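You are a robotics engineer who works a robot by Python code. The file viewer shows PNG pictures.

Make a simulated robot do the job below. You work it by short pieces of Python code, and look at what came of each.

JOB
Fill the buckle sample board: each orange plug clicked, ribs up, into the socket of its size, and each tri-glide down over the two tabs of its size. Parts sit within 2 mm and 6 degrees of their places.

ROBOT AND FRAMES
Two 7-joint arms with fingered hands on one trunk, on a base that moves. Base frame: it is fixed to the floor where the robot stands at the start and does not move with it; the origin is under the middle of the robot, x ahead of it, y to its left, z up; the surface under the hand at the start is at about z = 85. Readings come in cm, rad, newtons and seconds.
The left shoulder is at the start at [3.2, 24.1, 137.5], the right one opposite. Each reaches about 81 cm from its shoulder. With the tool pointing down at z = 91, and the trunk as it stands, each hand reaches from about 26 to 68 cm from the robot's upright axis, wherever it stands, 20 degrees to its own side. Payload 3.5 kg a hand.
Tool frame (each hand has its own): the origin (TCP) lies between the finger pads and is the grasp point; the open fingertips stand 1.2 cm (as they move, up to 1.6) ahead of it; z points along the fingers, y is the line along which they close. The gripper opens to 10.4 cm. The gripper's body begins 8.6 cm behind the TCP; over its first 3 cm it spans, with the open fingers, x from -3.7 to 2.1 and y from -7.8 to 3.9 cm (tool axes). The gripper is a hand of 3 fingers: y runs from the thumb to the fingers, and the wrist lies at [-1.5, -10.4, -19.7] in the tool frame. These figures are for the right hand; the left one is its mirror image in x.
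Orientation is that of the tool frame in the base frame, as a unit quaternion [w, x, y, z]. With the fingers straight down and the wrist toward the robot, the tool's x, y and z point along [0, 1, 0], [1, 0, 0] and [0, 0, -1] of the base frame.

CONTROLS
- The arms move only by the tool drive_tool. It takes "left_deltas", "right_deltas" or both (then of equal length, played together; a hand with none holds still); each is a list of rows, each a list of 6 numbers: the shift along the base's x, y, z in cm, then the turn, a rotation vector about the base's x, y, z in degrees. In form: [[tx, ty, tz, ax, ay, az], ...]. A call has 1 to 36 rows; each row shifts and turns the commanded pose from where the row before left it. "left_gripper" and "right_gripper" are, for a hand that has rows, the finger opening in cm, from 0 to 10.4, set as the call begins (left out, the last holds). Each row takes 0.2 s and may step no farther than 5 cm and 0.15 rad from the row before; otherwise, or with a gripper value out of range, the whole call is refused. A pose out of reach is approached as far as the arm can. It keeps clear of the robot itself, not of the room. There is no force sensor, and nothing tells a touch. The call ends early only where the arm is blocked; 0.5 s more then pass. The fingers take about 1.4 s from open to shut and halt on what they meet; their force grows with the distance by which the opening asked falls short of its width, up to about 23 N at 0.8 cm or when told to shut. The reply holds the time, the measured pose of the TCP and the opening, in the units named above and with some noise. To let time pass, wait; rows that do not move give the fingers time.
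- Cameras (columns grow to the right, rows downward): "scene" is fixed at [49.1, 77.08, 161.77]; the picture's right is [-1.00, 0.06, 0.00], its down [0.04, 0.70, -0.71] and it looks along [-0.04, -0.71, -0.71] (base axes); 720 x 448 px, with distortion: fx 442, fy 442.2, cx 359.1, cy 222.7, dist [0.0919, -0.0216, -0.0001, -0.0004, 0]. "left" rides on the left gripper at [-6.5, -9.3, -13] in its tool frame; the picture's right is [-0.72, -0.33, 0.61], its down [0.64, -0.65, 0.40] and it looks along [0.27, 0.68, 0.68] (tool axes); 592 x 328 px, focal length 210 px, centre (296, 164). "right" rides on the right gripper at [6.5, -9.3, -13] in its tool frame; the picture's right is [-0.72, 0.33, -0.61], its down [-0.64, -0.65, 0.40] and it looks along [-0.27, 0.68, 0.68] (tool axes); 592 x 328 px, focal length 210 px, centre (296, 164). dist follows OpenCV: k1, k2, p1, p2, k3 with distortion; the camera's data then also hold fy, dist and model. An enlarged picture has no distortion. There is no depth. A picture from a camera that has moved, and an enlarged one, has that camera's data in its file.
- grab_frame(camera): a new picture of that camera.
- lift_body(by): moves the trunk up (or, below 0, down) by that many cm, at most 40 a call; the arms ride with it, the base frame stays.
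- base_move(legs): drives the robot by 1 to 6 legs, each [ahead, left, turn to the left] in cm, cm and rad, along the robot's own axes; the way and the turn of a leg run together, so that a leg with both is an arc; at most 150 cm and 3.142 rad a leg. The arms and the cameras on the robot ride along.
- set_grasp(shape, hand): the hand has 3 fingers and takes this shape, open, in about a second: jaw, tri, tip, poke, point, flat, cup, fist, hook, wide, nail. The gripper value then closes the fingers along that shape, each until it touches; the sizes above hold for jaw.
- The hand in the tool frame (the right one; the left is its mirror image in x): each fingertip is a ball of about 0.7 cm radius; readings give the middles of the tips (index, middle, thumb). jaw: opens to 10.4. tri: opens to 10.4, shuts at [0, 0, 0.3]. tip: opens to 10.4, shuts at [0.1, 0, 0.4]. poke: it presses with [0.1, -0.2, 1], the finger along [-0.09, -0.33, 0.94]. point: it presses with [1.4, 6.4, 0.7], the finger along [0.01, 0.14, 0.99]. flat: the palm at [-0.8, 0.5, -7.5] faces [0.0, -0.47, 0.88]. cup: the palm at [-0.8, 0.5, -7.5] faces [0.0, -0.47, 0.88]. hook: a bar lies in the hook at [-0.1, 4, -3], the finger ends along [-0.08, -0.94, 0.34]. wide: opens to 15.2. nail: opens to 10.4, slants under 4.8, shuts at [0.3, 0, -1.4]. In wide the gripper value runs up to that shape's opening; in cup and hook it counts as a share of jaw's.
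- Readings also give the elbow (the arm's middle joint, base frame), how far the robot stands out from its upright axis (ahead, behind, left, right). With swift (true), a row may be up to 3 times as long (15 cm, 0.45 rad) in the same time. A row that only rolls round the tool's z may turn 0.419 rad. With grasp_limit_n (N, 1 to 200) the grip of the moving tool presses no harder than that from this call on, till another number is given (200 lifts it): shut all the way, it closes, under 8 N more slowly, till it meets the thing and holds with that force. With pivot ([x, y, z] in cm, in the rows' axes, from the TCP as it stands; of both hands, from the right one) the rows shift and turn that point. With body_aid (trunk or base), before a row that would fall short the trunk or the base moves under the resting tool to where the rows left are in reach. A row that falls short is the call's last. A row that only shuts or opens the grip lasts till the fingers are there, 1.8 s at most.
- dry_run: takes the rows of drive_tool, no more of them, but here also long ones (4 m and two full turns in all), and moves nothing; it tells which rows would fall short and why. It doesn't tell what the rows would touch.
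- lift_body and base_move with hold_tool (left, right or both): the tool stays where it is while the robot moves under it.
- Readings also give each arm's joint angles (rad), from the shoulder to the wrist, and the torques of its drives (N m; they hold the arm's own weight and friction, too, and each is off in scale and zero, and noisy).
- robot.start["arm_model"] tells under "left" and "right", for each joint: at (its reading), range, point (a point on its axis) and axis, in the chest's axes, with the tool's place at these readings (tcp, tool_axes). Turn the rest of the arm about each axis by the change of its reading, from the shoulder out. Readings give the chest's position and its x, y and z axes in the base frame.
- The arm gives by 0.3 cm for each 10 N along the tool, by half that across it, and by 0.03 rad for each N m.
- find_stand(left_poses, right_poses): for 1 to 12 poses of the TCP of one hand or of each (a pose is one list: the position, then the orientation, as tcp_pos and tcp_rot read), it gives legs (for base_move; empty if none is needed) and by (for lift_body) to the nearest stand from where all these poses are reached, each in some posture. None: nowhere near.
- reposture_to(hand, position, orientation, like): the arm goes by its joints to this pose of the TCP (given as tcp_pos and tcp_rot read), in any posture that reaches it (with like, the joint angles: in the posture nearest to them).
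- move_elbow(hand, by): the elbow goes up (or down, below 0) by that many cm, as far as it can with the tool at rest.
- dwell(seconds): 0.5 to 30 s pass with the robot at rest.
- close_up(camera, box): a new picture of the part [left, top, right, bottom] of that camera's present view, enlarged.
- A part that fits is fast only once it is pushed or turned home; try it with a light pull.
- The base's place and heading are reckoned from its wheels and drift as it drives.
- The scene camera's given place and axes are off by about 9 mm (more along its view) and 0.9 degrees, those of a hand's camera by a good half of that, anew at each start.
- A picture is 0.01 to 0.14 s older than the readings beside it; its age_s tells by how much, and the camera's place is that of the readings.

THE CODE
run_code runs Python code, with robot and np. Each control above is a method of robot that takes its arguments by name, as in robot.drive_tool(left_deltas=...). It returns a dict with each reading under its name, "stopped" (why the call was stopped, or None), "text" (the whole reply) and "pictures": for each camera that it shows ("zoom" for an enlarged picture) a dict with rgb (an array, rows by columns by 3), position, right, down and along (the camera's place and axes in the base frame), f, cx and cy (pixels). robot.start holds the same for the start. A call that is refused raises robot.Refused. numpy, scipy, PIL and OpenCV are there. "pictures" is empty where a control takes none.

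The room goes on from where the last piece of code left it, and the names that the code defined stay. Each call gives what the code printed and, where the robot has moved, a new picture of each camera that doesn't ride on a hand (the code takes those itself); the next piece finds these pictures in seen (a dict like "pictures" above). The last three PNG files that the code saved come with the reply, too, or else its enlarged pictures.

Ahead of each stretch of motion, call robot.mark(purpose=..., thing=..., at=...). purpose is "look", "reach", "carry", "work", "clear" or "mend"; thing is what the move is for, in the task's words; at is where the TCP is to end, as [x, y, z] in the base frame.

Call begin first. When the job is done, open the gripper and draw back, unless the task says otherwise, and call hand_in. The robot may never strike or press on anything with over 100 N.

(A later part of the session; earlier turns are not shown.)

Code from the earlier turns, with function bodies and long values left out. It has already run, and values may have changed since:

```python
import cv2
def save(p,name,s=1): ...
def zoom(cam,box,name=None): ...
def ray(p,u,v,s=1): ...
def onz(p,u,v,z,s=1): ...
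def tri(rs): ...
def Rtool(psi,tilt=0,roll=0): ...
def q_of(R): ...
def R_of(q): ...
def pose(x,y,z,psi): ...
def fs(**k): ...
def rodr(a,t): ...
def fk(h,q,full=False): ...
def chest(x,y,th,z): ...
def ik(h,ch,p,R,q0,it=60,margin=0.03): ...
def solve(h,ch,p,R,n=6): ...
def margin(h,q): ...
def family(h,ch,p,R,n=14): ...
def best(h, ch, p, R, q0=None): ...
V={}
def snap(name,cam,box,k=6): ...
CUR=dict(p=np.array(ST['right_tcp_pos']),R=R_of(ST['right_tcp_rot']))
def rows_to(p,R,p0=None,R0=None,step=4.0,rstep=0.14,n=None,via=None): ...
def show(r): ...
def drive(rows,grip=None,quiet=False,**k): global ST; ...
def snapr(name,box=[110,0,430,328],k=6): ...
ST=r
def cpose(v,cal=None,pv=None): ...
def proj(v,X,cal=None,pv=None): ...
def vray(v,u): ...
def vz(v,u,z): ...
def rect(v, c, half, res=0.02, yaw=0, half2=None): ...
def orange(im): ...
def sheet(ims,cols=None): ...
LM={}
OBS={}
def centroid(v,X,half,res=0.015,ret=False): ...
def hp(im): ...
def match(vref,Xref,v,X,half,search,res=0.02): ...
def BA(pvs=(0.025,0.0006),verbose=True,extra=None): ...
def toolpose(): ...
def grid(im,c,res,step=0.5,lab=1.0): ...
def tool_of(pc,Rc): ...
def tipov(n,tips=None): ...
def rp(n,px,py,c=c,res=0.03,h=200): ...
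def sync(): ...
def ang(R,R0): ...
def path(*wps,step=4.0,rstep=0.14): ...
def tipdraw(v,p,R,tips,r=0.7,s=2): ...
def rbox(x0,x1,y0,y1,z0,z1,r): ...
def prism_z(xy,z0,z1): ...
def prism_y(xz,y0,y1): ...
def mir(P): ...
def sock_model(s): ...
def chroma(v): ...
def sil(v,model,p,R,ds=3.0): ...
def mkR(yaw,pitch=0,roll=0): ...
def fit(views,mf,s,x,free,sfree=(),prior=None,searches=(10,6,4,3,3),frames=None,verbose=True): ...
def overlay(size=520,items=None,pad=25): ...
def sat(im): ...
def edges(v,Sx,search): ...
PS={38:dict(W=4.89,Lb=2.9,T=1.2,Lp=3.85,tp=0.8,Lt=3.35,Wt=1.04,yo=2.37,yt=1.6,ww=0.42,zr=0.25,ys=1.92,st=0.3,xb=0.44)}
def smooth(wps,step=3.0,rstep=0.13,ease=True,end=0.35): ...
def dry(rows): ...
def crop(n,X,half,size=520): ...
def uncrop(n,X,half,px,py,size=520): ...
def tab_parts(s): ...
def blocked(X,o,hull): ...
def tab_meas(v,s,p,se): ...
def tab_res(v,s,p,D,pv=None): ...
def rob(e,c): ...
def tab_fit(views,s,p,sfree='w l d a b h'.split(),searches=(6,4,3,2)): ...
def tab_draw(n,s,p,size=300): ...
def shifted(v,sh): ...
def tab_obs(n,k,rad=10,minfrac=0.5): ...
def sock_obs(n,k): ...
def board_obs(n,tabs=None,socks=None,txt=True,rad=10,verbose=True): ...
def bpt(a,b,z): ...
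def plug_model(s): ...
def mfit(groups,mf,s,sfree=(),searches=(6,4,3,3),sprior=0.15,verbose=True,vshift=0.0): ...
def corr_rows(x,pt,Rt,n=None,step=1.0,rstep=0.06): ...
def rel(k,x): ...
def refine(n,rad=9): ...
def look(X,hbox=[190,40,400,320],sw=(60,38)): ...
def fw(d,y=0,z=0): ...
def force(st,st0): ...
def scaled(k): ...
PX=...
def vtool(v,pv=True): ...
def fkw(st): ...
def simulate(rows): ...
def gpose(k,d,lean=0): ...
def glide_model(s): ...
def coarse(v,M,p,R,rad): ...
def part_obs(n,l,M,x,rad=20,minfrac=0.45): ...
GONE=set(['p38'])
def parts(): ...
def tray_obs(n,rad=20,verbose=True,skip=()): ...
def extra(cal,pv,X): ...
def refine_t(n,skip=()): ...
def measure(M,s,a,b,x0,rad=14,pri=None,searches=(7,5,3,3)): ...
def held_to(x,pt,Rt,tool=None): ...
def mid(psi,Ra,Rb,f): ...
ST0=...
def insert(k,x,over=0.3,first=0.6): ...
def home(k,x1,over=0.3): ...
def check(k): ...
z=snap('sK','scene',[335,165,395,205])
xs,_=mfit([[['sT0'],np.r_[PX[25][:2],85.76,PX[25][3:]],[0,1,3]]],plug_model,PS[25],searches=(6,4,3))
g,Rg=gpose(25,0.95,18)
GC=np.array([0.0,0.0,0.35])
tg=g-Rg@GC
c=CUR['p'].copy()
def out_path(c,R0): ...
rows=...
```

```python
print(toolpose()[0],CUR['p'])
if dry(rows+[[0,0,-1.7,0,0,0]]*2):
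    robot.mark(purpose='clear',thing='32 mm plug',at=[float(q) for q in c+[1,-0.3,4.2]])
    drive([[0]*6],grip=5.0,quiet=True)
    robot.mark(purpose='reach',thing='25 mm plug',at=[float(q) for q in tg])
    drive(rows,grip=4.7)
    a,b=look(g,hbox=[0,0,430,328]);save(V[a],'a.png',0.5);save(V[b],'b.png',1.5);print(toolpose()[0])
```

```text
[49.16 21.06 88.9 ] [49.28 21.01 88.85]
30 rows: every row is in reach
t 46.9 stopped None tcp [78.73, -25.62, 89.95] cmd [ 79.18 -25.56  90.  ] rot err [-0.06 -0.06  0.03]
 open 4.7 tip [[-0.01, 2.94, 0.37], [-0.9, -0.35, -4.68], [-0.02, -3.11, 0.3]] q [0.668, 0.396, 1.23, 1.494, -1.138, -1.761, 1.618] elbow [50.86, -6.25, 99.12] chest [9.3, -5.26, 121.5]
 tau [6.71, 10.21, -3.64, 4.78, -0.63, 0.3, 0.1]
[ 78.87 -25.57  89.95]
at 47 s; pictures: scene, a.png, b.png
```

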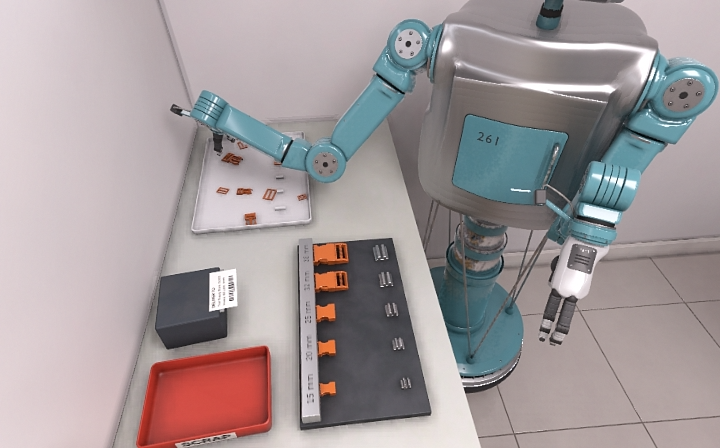

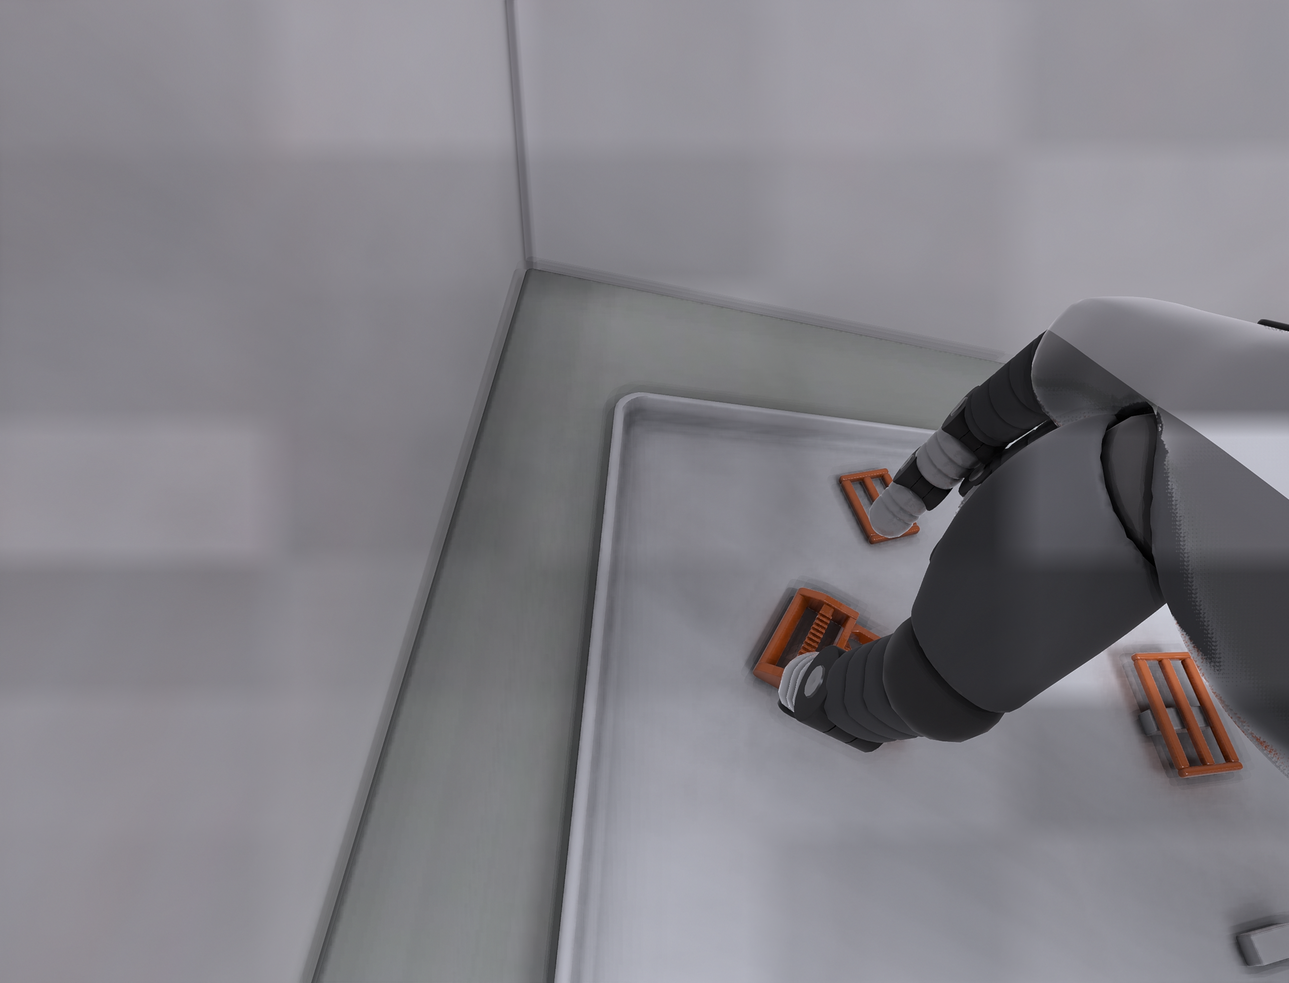

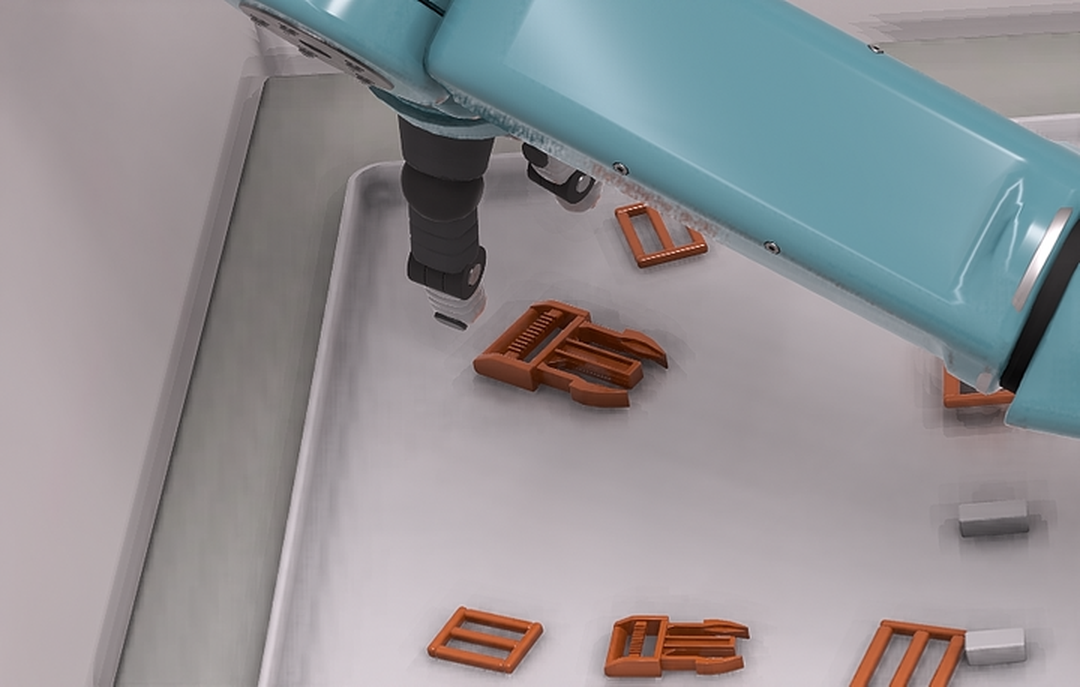

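```python
snap('sT1','scene',[185,122,320,242],6);tray_obs('sT1',rad=6)
for k_ in [k_ for k_ in OBS if k_[0]=='sT1']: OBS.pop(k_)
for l,M,xx in list(parts()):
    if l in('p25','gA','gB'):
        o=part_obs(a,l,M,np.r_[LM[l],xx[3:]],rad=30,minfrac=0.25);print(l,o)
        if o is not None: OBS[a,l]=np.r_[o[0],1.0]
for n in ['r23','r24','r25']:
    for k_ in [k_ for k_ in OBS if k_[0]==n]: OBS.pop(k_)
sX=BA(pvs=(0.06,0.001),extra=extra)
for l in LM:
    if l[0] in 'pgst': print(l,LM[l],end=' | ')
xs,_=mfit([[['sT0',b,a],np.r_[LM['p25'],PX[25][3:]],[0,1,2,3,4]]],plug_model,PS[25],searches=(6,4,3),vshift=0.5);PX[25]=xs[0];save(sheet(overlay(500)),'a.png')
```

```text
sT1 [('p25', [-0.0, -0.0]), ('p15', [0.1, 0.4]), ('p20', [-0.3, -0.3]), ('gD', [-0.1, -0.1]), ('gA', [0.7, -2.3]), ('gC', [0.4, -0.2])]
p25 (array([1675.61, 1318.22]), array([ 5.72, -5.54]))
gB (array([2370.47, 1421.46]), array([-1.71, -5.08]))
gA (array([1760.76, 1011.49]), array([ 9.51, -4.85]))
cost 23.5 n 172
right [ 0.45  0.71 -0.38] [-0.05 -0.23  0.35] +- [0.09 0.07 0.12] [0.06 0.07 0.06]
scene [-0.08 -0.35 -0.45] [-0.58  0.37 -0.09] +- [0.2  0.17 0.17] [0.07 0.1  0.09]
  sT0 9 rms px 0.3
  r1 24 rms px 0.4 [ 0.01 -0.07 -0.04] [ 0.    0.02 -0.02]
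  r2 10 rms px 0.2 [ 0.06  0.02 -0.  ] [-0.01 -0.02 -0.05]
  sB0 20 rms px 0.2
  r0 14 rms px 0.2 [-0.04 -0.02 -0.03] [-0.05  0.02  0.06]
  r3 7 rms px 0.3 [-0.05 -0.    0.06] [0.04 0.01 0.02]
  sL0 3 rms px 0.1
  r6 6 rms px 0.3 [-0.01  0.04 -0.04] [-0.07 -0.02  0.01]
  r11 8 rms px 0.2 [-0.03  0.02 -0.04] [ 0.05  0.05 -0.01]
  r16 5 rms px 0.4 [-0.03 -0.04  0.04] [-0.03  0.    0.  ]
  r21 2 rms px 0.1 [0.02 0.04 0.03] [ 0.01 -0.01  0.01]
  r22 6 rms px 0.2 [ 0.05 -0.01  0.02] [ 0.02 -0.02 -0.02]
  r26 3 rms px 0.1 [ 0.01  0.01 -0.  ] [ 0.   -0.    0.01]
gC [ 78.79 -11.93  85.51] | gD [66.6  -9.88 85.52] | gE [58.28 -8.39 85.49] | t38 [40.01 12.96 87.07] | t32 [39.63 20.47 87.08] | t25 [39.27 27.99 87.07] | t20 [38.89 35.48 87.08] | t15 [38.51 42.97 87.08] | s38 [50.28 13.51 88.21] | s32 [50.36 21.02 88.21] | s25 [50.57 28.54 88.21] | s20 [50.65 36.06 88.21] | s15 [50.79 43.58 88.21] | p32 [ 70.07 -20.64  85.84] | p25 [ 78.38 -25.22  85.78] | p15 [ 73.54 -11.22  85.67] | p20 [70.5  -0.93 85.73] | gB [ 64.94 -23.68  86.18] | gA [ 76.15 -31.85  85.51] | ['sT0', 's26', 'r26'] [ 78.381 -25.225  85.767 153.555   2.718   0.   ] sd [0.01  0.018 0.027 0.229 0.311]
[('sT0', 89, 0.09, [0.1, 0.0, 0.3]), ('s26', 89, 0.1, [0.1, -0.0, 0.2]), ('r26', 136, 0.32, [0.8, 0.1, -0.2])]
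at 47 s; pictures: a.png
```

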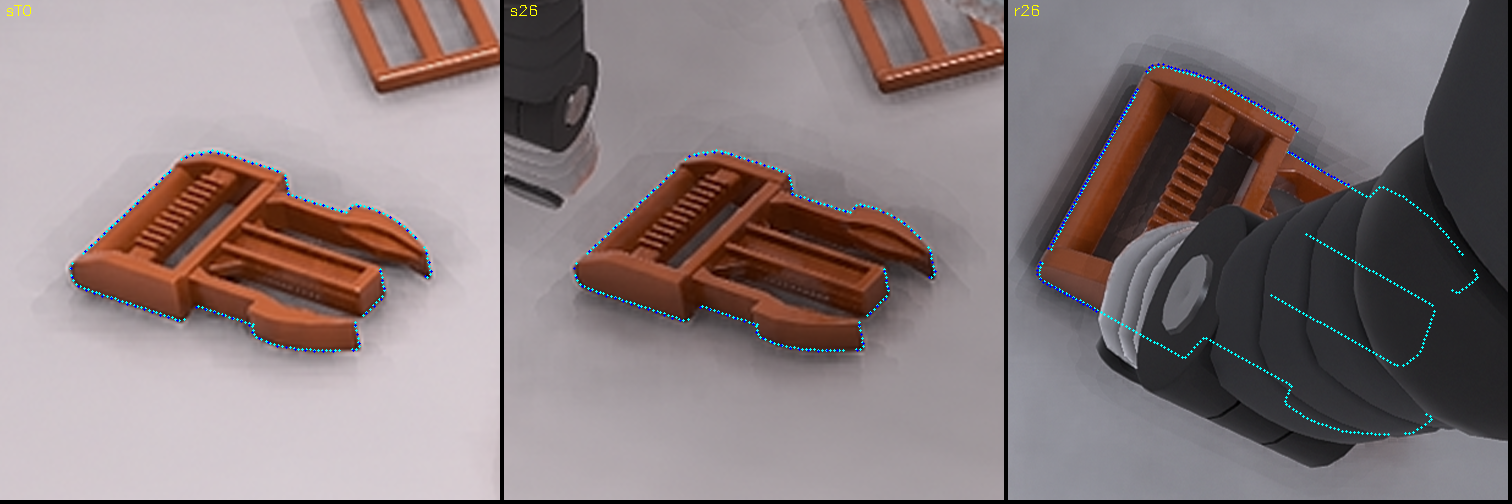

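```python
g,Rg=gpose(25,0.95,18);tg=g-Rg@np.array([0,0,0.35]);tg[2]=86.45
CUR['p'],CUR['R']=vtool(V[a]);print(CUR['p'],tg)
rows=smooth([([tg[0],tg[1],88.0],Rg,1.8),(tg,Rg,0.8)])
drive(rows);p,R=toolpose();print(p,fkw(ST)[0],tg)
a,b=look(g,hbox=[190,100,400,320])
save(sheet([tipdraw(V[b],p,R,ST['right_fingertips'],s=3)[300:1000,700:1450],tipdraw(V[a],p,R,ST['right_fingertips'],s=1)[250:950,250:950]]),'a.png')
```

```text
[ 78.89 -25.56  89.95] [ 79.13 -25.6   86.45]
t 47.9 stopped None tcp [78.89, -25.71, 86.65] cmd [ 79.13 -25.6   86.45] rot err [-0.19 -0.14  0.1 ]
 open 4.71 tip [[-0.01, 2.94, 0.37], [-0.9, -0.35, -4.68], [-0.02, -3.11, 0.3]] q [0.642, 0.374, 1.264, 1.421, -1.112, -1.691, 1.698] elbow [50.38, -6.47, 98.35] chest [9.26, -5.26, 121.5]
 tau [6.84, 9.38, -2.78, 4.43, -0.31, 0.11, 0.01]
[ 79.04 -25.47  86.49] [ 78.89 -25.59  86.62] [ 79.13 -25.6   86.45]
at 48 s; pictures: scene, a.png
```

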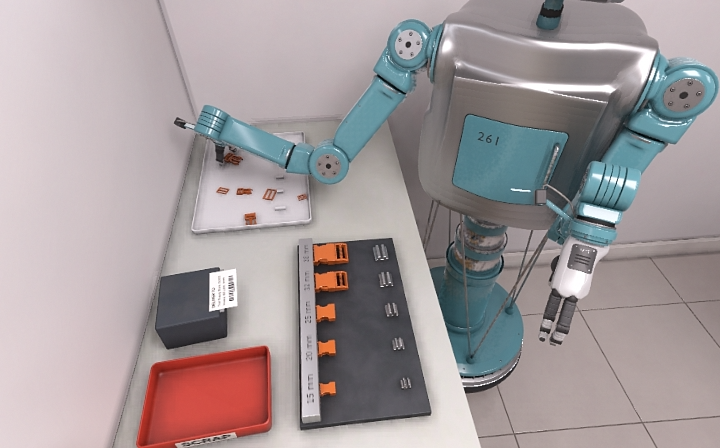

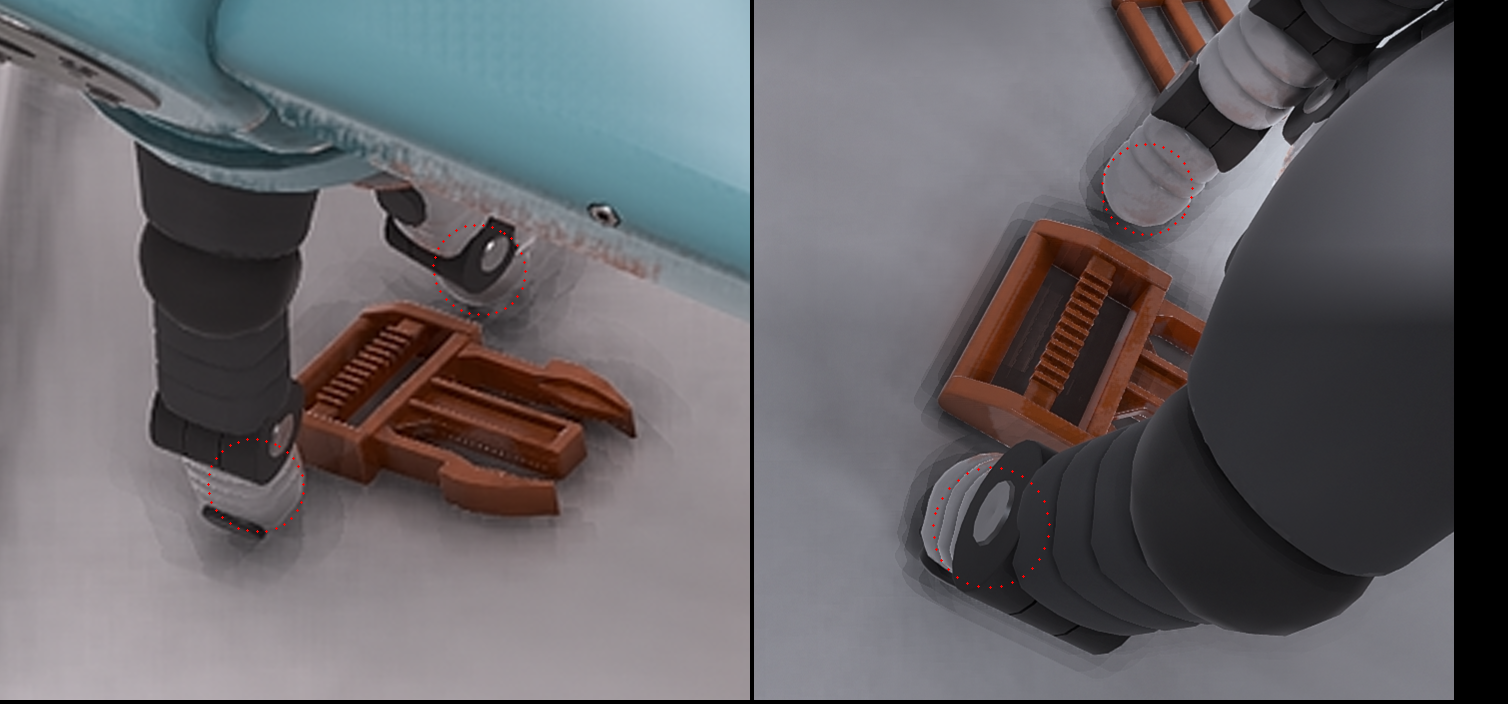

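```python
r=drive([[0,0,-0.05,0,0,0]]+[[0]*6]*3,grip=0);p,R=toolpose();print(p,fkw(ST)[0])
a,b=look(g,hbox=[190,100,420,320]);GONE.add('p25')
x=measure(plug_model,PS[25],a,b,PX[25]);save(sheet(overlay(700,pad=50)),'a.png')
```

```text
t 49.4 stopped None tcp [78.9, -25.76, 86.63] cmd [ 79.13 -25.6   86.4 ] rot err [ 0.12 -0.22  0.26]
 open 2.86 tip [[-0.04, 1.86, 0.27], [-0.92, -0.31, -4.92], [0.05, -2.45, 0.34]] q [0.642, 0.374, 1.267, 1.424, -1.108, -1.689, 1.696] elbow [50.39, -6.7, 98.16] chest [9.27, -5.25, 121.49]
 tau [5.63, 9.0, -2.23, 3.19, -0.52, -0.05, 0.03]
[ 79.18 -25.64  86.57] [ 78.92 -25.62  86.61]
['s28', 'r28'] [ 78.46  -25.138  85.685 153.816   0.466   2.925] sd [0.01  0.021 0.031 0.253 0.489 0.92 ]
[('s28', 71, 0.29, [-0.2, -0.0, 0.1]), ('r28', 111, 0.21, [0.3, 0.0, -0.0])]
at 49 s; pictures: scene, a.png
```

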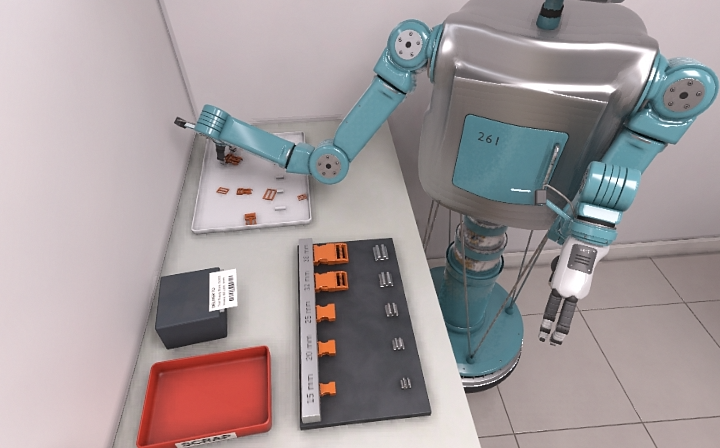

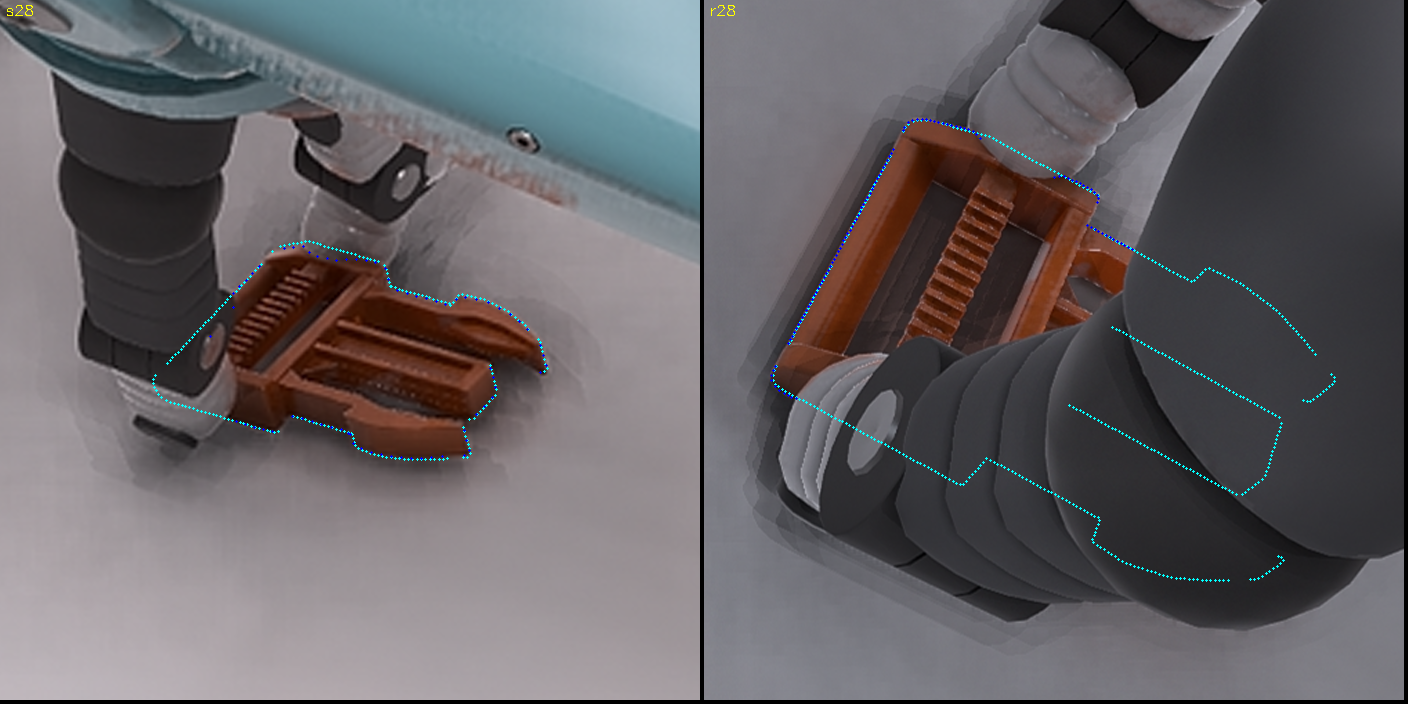

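```python
robot.mark(purpose='carry',thing='25 mm plug',at=[46,28.3,88.9])
drive([[0,0,0.5,0,0,0],[0,0,0.6,0,0,0],[0,0,0.7,0,0,0]])
a,b=look(g,hbox=[190,100,420,320]);refine_t(a)
x=measure(plug_model,PS[25],a,b,x+[0,0,1.6,0,0,0]);save(sheet(overlay(700,pad=50)),'a.png');p,R=vtool(V[a]);print(R.T@(x[:3]-p))
```

```text
t 50.5 stopped None tcp [79.0, -25.69, 88.53] cmd [ 79.13 -25.6   88.2 ] rot err [-0.1  -0.17  0.23]
 open 2.17 tip [[0.09, 1.47, 0.31], [-0.83, -0.26, -5.96], [0.0, -2.02, 0.22]] q [0.656, 0.384, 1.25, 1.459, -1.126, -1.726, 1.653] elbow [50.56, -6.55, 98.48] chest [9.31, -5.27, 121.49]
 tau [7.1, 10.04, -3.55, 4.58, -0.58, 0.19, 0.1]
r29 PV [ 0.13 -0.1   0.01] [-0.03 -0.03  0.04] {'gA': [-1.0, -0.7]}
['s29', 'r29'] [ 78.427 -24.8    87.302 157.095  -1.307  13.731] sd [0.009 0.014 0.024 0.297 0.532 0.92 ]
[('s29', 111, 0.18, [0.1, -0.1, 0.3]), ('r29', 149, 0.25, [0.9, 0.0, -0.1])]
[-1.2  -0.43  0.76]
at 51 s; pictures: scene, a.png
```

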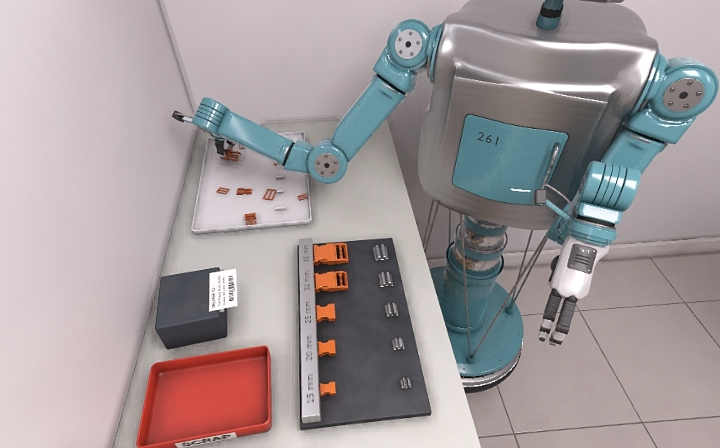

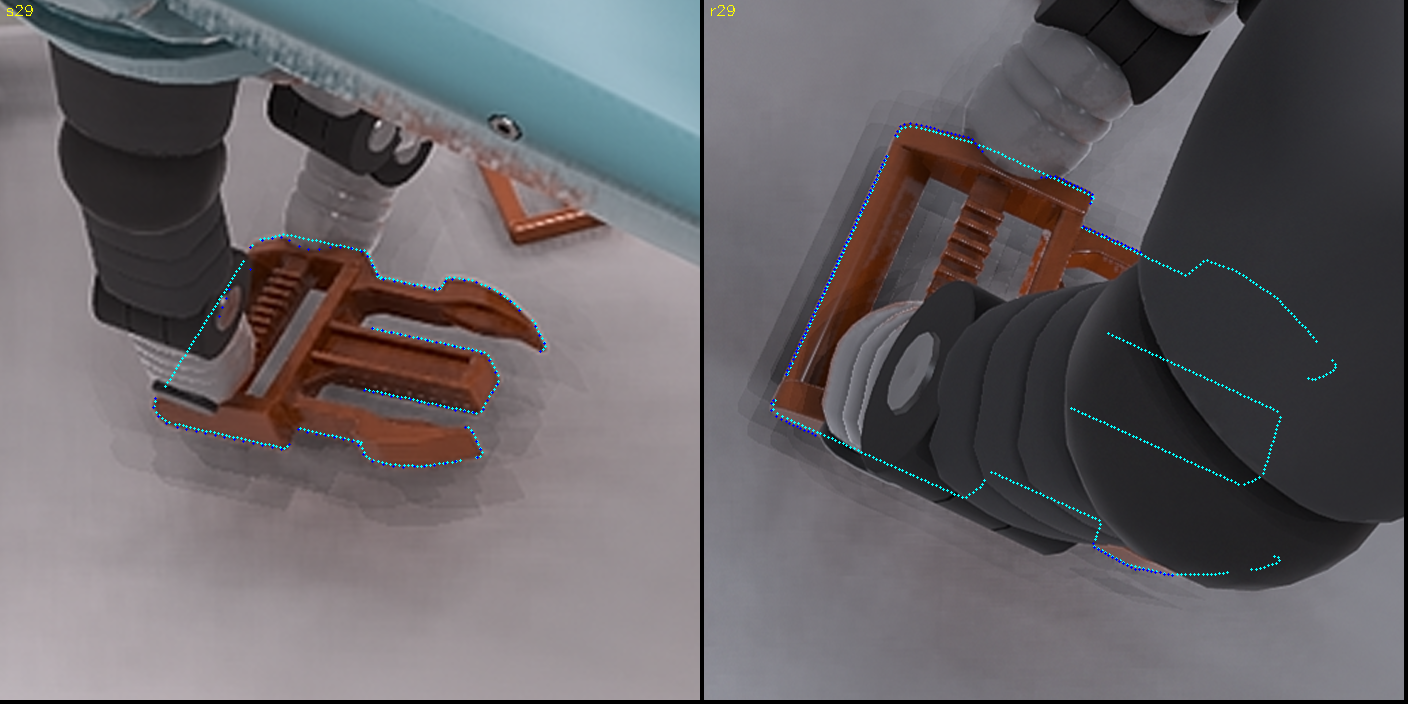

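```python
CUR['p'],CUR['R']=vtool(V[a]);T0=vtool(V[a]);ft=np.array(ST['right_fingertips'])[[0,2]]
wps=[]
for pos,yaw,pit,rol,stp in [([77.8,-24.6,86.45],165,0,9,0.6),([73.8,-23.0,86.1],228,1,0,0.9),([73.6,-22.9,85.84],232,1.5,0,0.3)]:
    p_,R_=held_to(x,pos,mkR(yaw,pit,rol),T0);wps.append((p_,R_,stp));print(p_,'tip heights',(p_+ft@R_.T)[:,2],'cam',p_+R_@[6.5,-9.3,-13])
rows=smooth(wps,rstep=0.11);simulate(rows)
if dry(rows):
    robot.mark(purpose='mend',thing='25 mm plug',at=[float(q) for q in wps[-1][0]]);drive(rows)
    a,b=look([74,-22,86],hbox=[130,60,420,320]);refine_t(a)
    x=measure(plug_model,PS[25],a,b,[73.6,-22.9,85.84,232,1.5,0]);save(sheet(overlay(700,pad=70)),'a.png')
```

```text
[ 78.47 -25.37  87.53] tip heights [87.14 87.48] cam [ 82.8  -18.29 102.65]
[ 74.9  -22.87  87.09] tip heights [86.48 87.37] cam [ 72.2  -17.66 103.31]
[ 74.68 -22.7   86.84] tip heights [86.23 87.12] cam [ 71.54 -17.8  103.08]
sim elbow end [ 43.39 -13.35  93.21] min y -13.4 min z 93.2 q [ 0.3   0.25  1.53  1.93 -0.01 -1.7   0.42] True
14 rows: every row is in reach
t 53.9 stopped None tcp [74.63, -22.74, 86.85] cmd [ 74.68 -22.7   86.84] rot err [-0.07 -0.02 -0.04]
 open 1.88 tip [[0.11, 1.26, 0.26], [-0.81, -0.23, -5.93], [0.0, -1.98, 0.39]] q [0.307, 0.246, 1.539, 1.936, -0.019, -1.7, 0.41] elbow [43.43, -13.17, 93.16] chest [9.29, -5.27, 121.5]
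 tau [2.37, 8.42, -2.16, 4.21, 0.34, 0.14, 0.01]
r30 PV [-0.03  0.03 -0.  ] [0.01 0.01 0.01] {'gC': [-0.1, 0.1]}
['s30', 'r30'] [ 73.593 -22.952  85.76  232.088  -0.199   1.273] sd [0.009 0.01  0.025 0.21  0.561 1.064]
[('s30', 73, 0.08, [0.0, 0.0, 0.1]), ('r30', 159, 0.28, [0.6, 0.0, -0.0])]
at 54 s; pictures: scene, a.png
```

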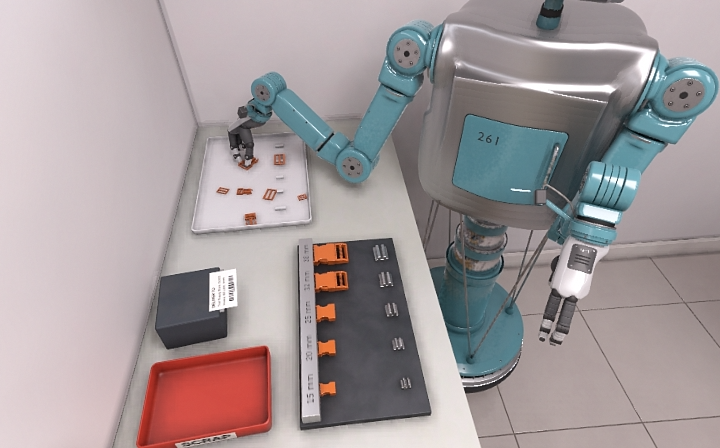

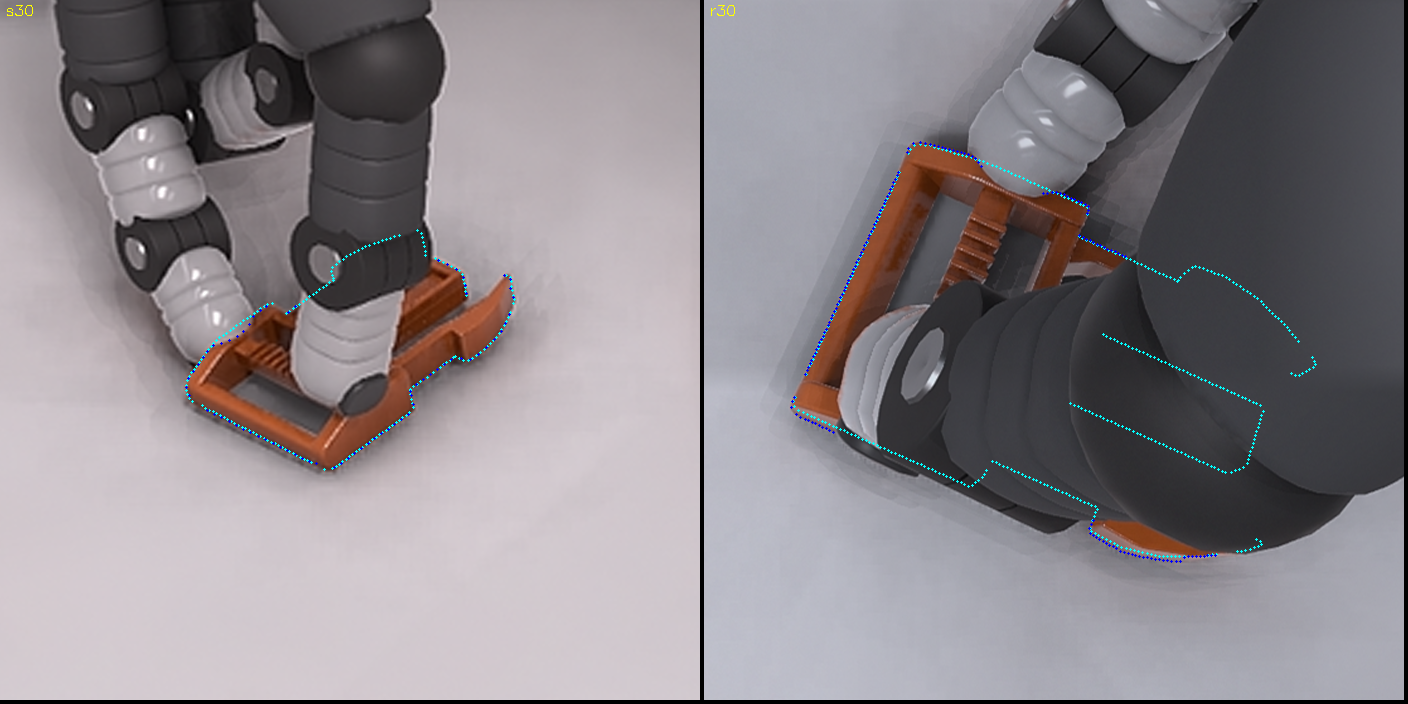

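```python
CUR['p'],CUR['R']=vtool(V[a]);PX[25]=x.copy();PX[25][4:]=[2.6,0]
drive([[0,0,0.05,0,0,0],[0,0,0.2,0,0,0]],grip=3.6,quiet=True)
g,Rg=gpose(25,0.95,0)
rows=smooth([(CUR['p']+[0,0,1.2],CUR['R'],0.8),([g[0],g[1],89.3],Rg,1.2)]);drive(rows)
r=robot.set_grasp(shape='nail',hand='right');ST=r;show(r)
a,b=look([74,-22,87.5],hbox=[130,60,420,320]);save(V[b],'a.png',2);save(V[a],'b.png',0.7)
```

```text
t 57.3 stopped None tcp [74.22, -22.24, 89.15] cmd [ 74.18 -22.2   89.3 ] rot err [-0.    0.   -0.03]
 open 3.61 tip [[-0.02, 2.57, 0.42], [-0.88, -0.4, -4.72], [0.0, -2.67, 0.35]] q [0.215, 0.23, 1.22, 2.037, -0.339, -1.707, 0.412] elbow [42.24, -14.48, 92.82] chest [9.44, -5.36, 121.55]
 tau [3.39, 9.36, -0.63, 4.85, -0.1, 0.41, 0.05]
t 58.2 stopped None tcp [74.23, -22.22, 89.14] cmd [ 74.18 -22.2   89.3 ] rot err [ 0.15 -0.05 -0.03]
 open 9.62 nail [[-0.02, 5.64, 0.26], [-0.88, -0.4, -4.72], [0.06, -5.8, 0.12]] q [0.215, 0.232, 1.222, 2.037, -0.335, -1.707, 0.412] elbow [42.24, -14.48, 92.82] chest [9.44, -5.36, 121.55]
 tau [3.59, 9.98, -0.8, 4.77, -0.18, 0.44, 0.1]
at 63 s; pictures: scene, a.png, b.png
```

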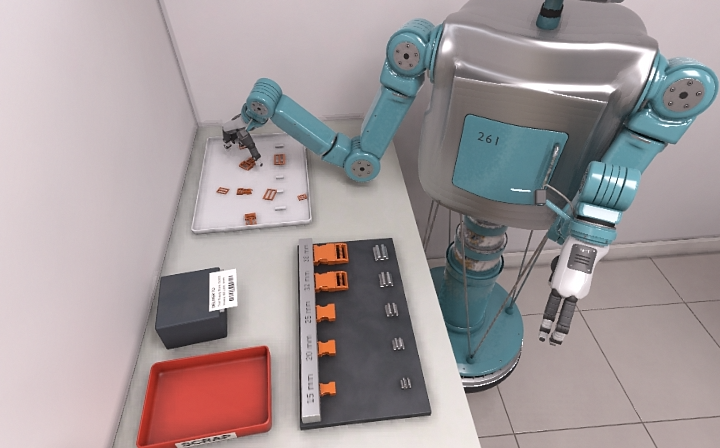

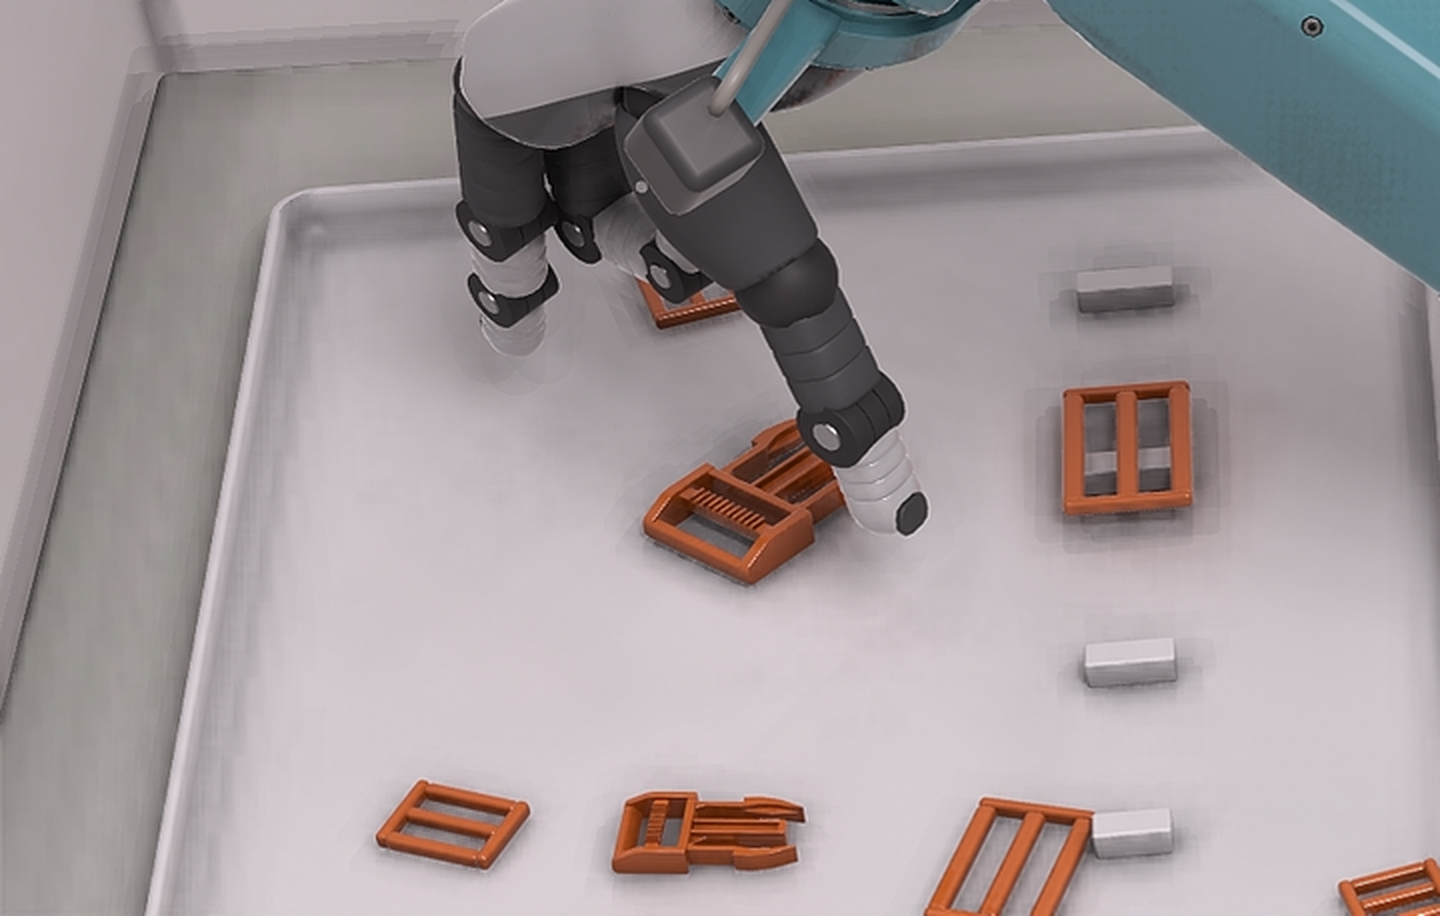

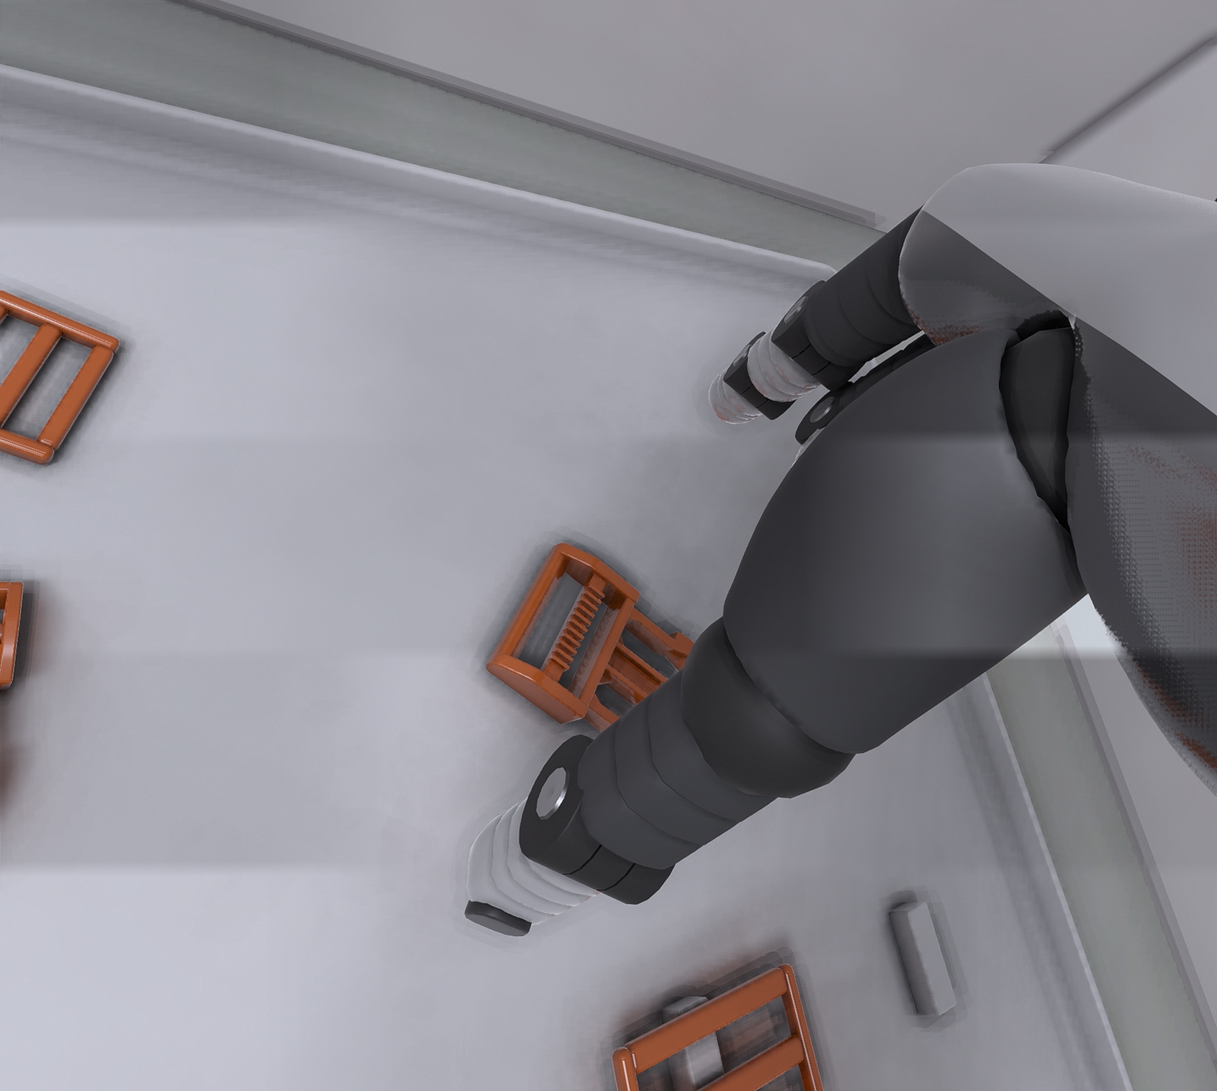

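```python
refine_t(a);xs,_=mfit([[[b,a],PX[25],[0,1,2,3,4],{2:0.03}]],plug_model,PS[25],searches=(8,5,3),vshift=0.5);PX[25]=xs[0]
g,Rg=gpose(25,0.95,0);CUR['p'],CUR['R']=vtool(V[a])
robot.mark(purpose='mend',thing='25 mm plug',at=[float(g[0]),float(g[1]),85.2])
drive(rows_to([g[0],g[1],87.7],Rg,n=5),grip=4.2)
a,b=look([74,-22,87.5],hbox=[130,60,420,320]);p,R=toolpose();print(p)
save(sheet([tipdraw(V[b],p,R,ST['right_fingertips'],s=3)[300:1000,700:1450],tipdraw(V[a],p,R,ST['right_fingertips'],s=1)[450:1150,600:1300]]),'a.png')
```

```text
r31 PV [ 0.02 -0.04  0.01] [-0.01 -0.01 -0.01] {'gC': [0.1, -0.1]}
['s31', 'r31'] [ 73.33  -22.589  85.776 233.006   2.58    0.   ] sd [0.01  0.019 0.025 0.203 0.364]
[('s31', 69, 0.07, [0.0, 0.3, 0.2]), ('r31', 241, 0.25, [0.5, 0.1, -0.2])]
t 64.9 stopped None tcp [73.73, -21.85, 87.79] cmd [ 73.9  -21.83  87.7 ] rot err [-0.41 -0.2   0.07]
 open 4.25 nail [[0.14, 2.87, -1.33], [-0.89, -0.32, -4.82], [0.08, -2.73, -1.57]] q [0.199, 0.194, 1.215, 2.035, -0.333, -1.663, 0.417] elbow [41.18, -14.34, 92.31] chest [9.44, -5.36, 121.55]
 tau [3.08, 8.98, -0.58, 5.07, -0.15, 0.46, 0.05]
[ 73.92 -21.82  87.72]
at 65 s; pictures: scene, a.png
```

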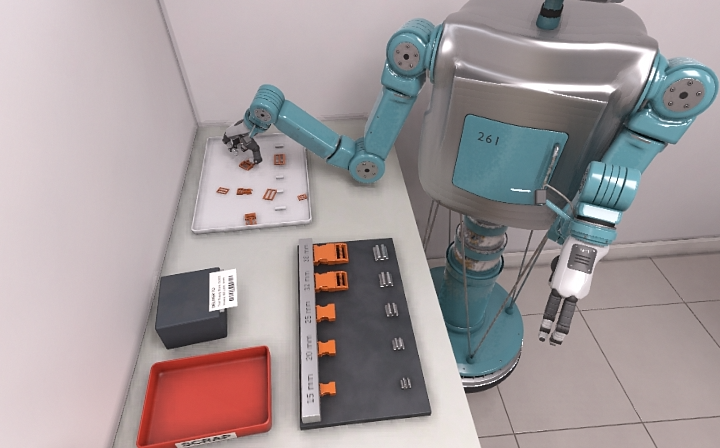

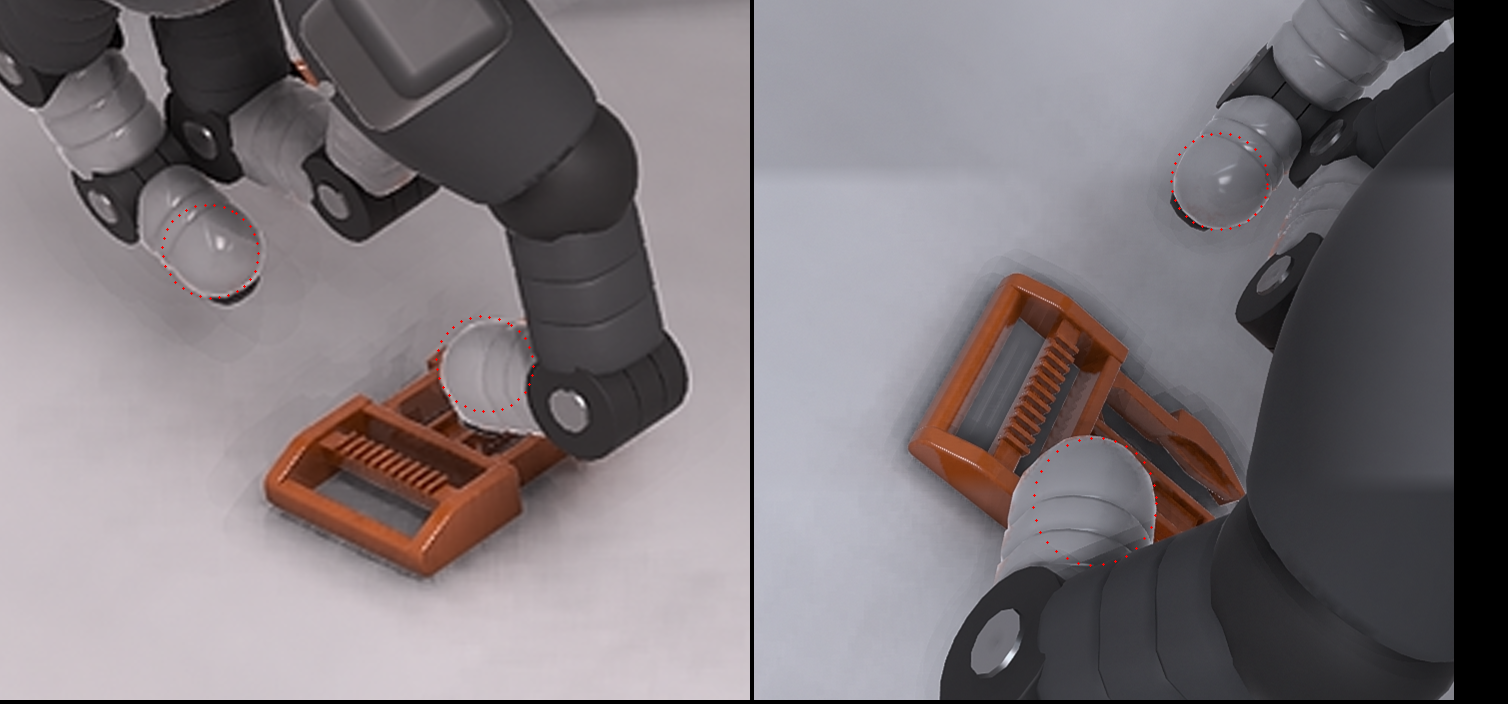

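```python
refine_t(a);p,R=vtool(V[a]);ft=np.array(ST['right_fingertips'])
ia=cv2.resize(V[a]['rgb'][570:720,990:1140],None,fx=5,fy=5,interpolation=cv2.INTER_CUBIC);ib=cv2.resize(V[b]['rgb'][145:220,268:343],None,fx=10,fy=10,interpolation=cv2.INTER_CUBIC)
save(sheet([ib,ia]),'a.png')
for us,uh in [(((238+700)/3,(299+300)/3),(1033,672)),(((212+700)/3,(250+300)/3),(1067,631))]:
    X,e=tri([vray(V[b],us),vray(V[a],uh)]);print(R.T@(X-p),e)
print(ft)
```

```text
r32 PV [-0.05  0.01  0.  ] [-0.01  0.02  0.02] {'gB': [0.3, -0.1], 'gC': [-0.3, 0.3]}
[-0.2   2.98 -0.16] [0.005872957129362603, 0.005872957129355236]
[ 0.09  2.96 -1.27] [0.0031872633318342997, 0.003187263331853216]
[[ 0.14  2.87 -1.33]
 [-0.89 -0.32 -4.82]
 [ 0.08 -2.73 -1.57]]
at 65 s; pictures: a.png
```

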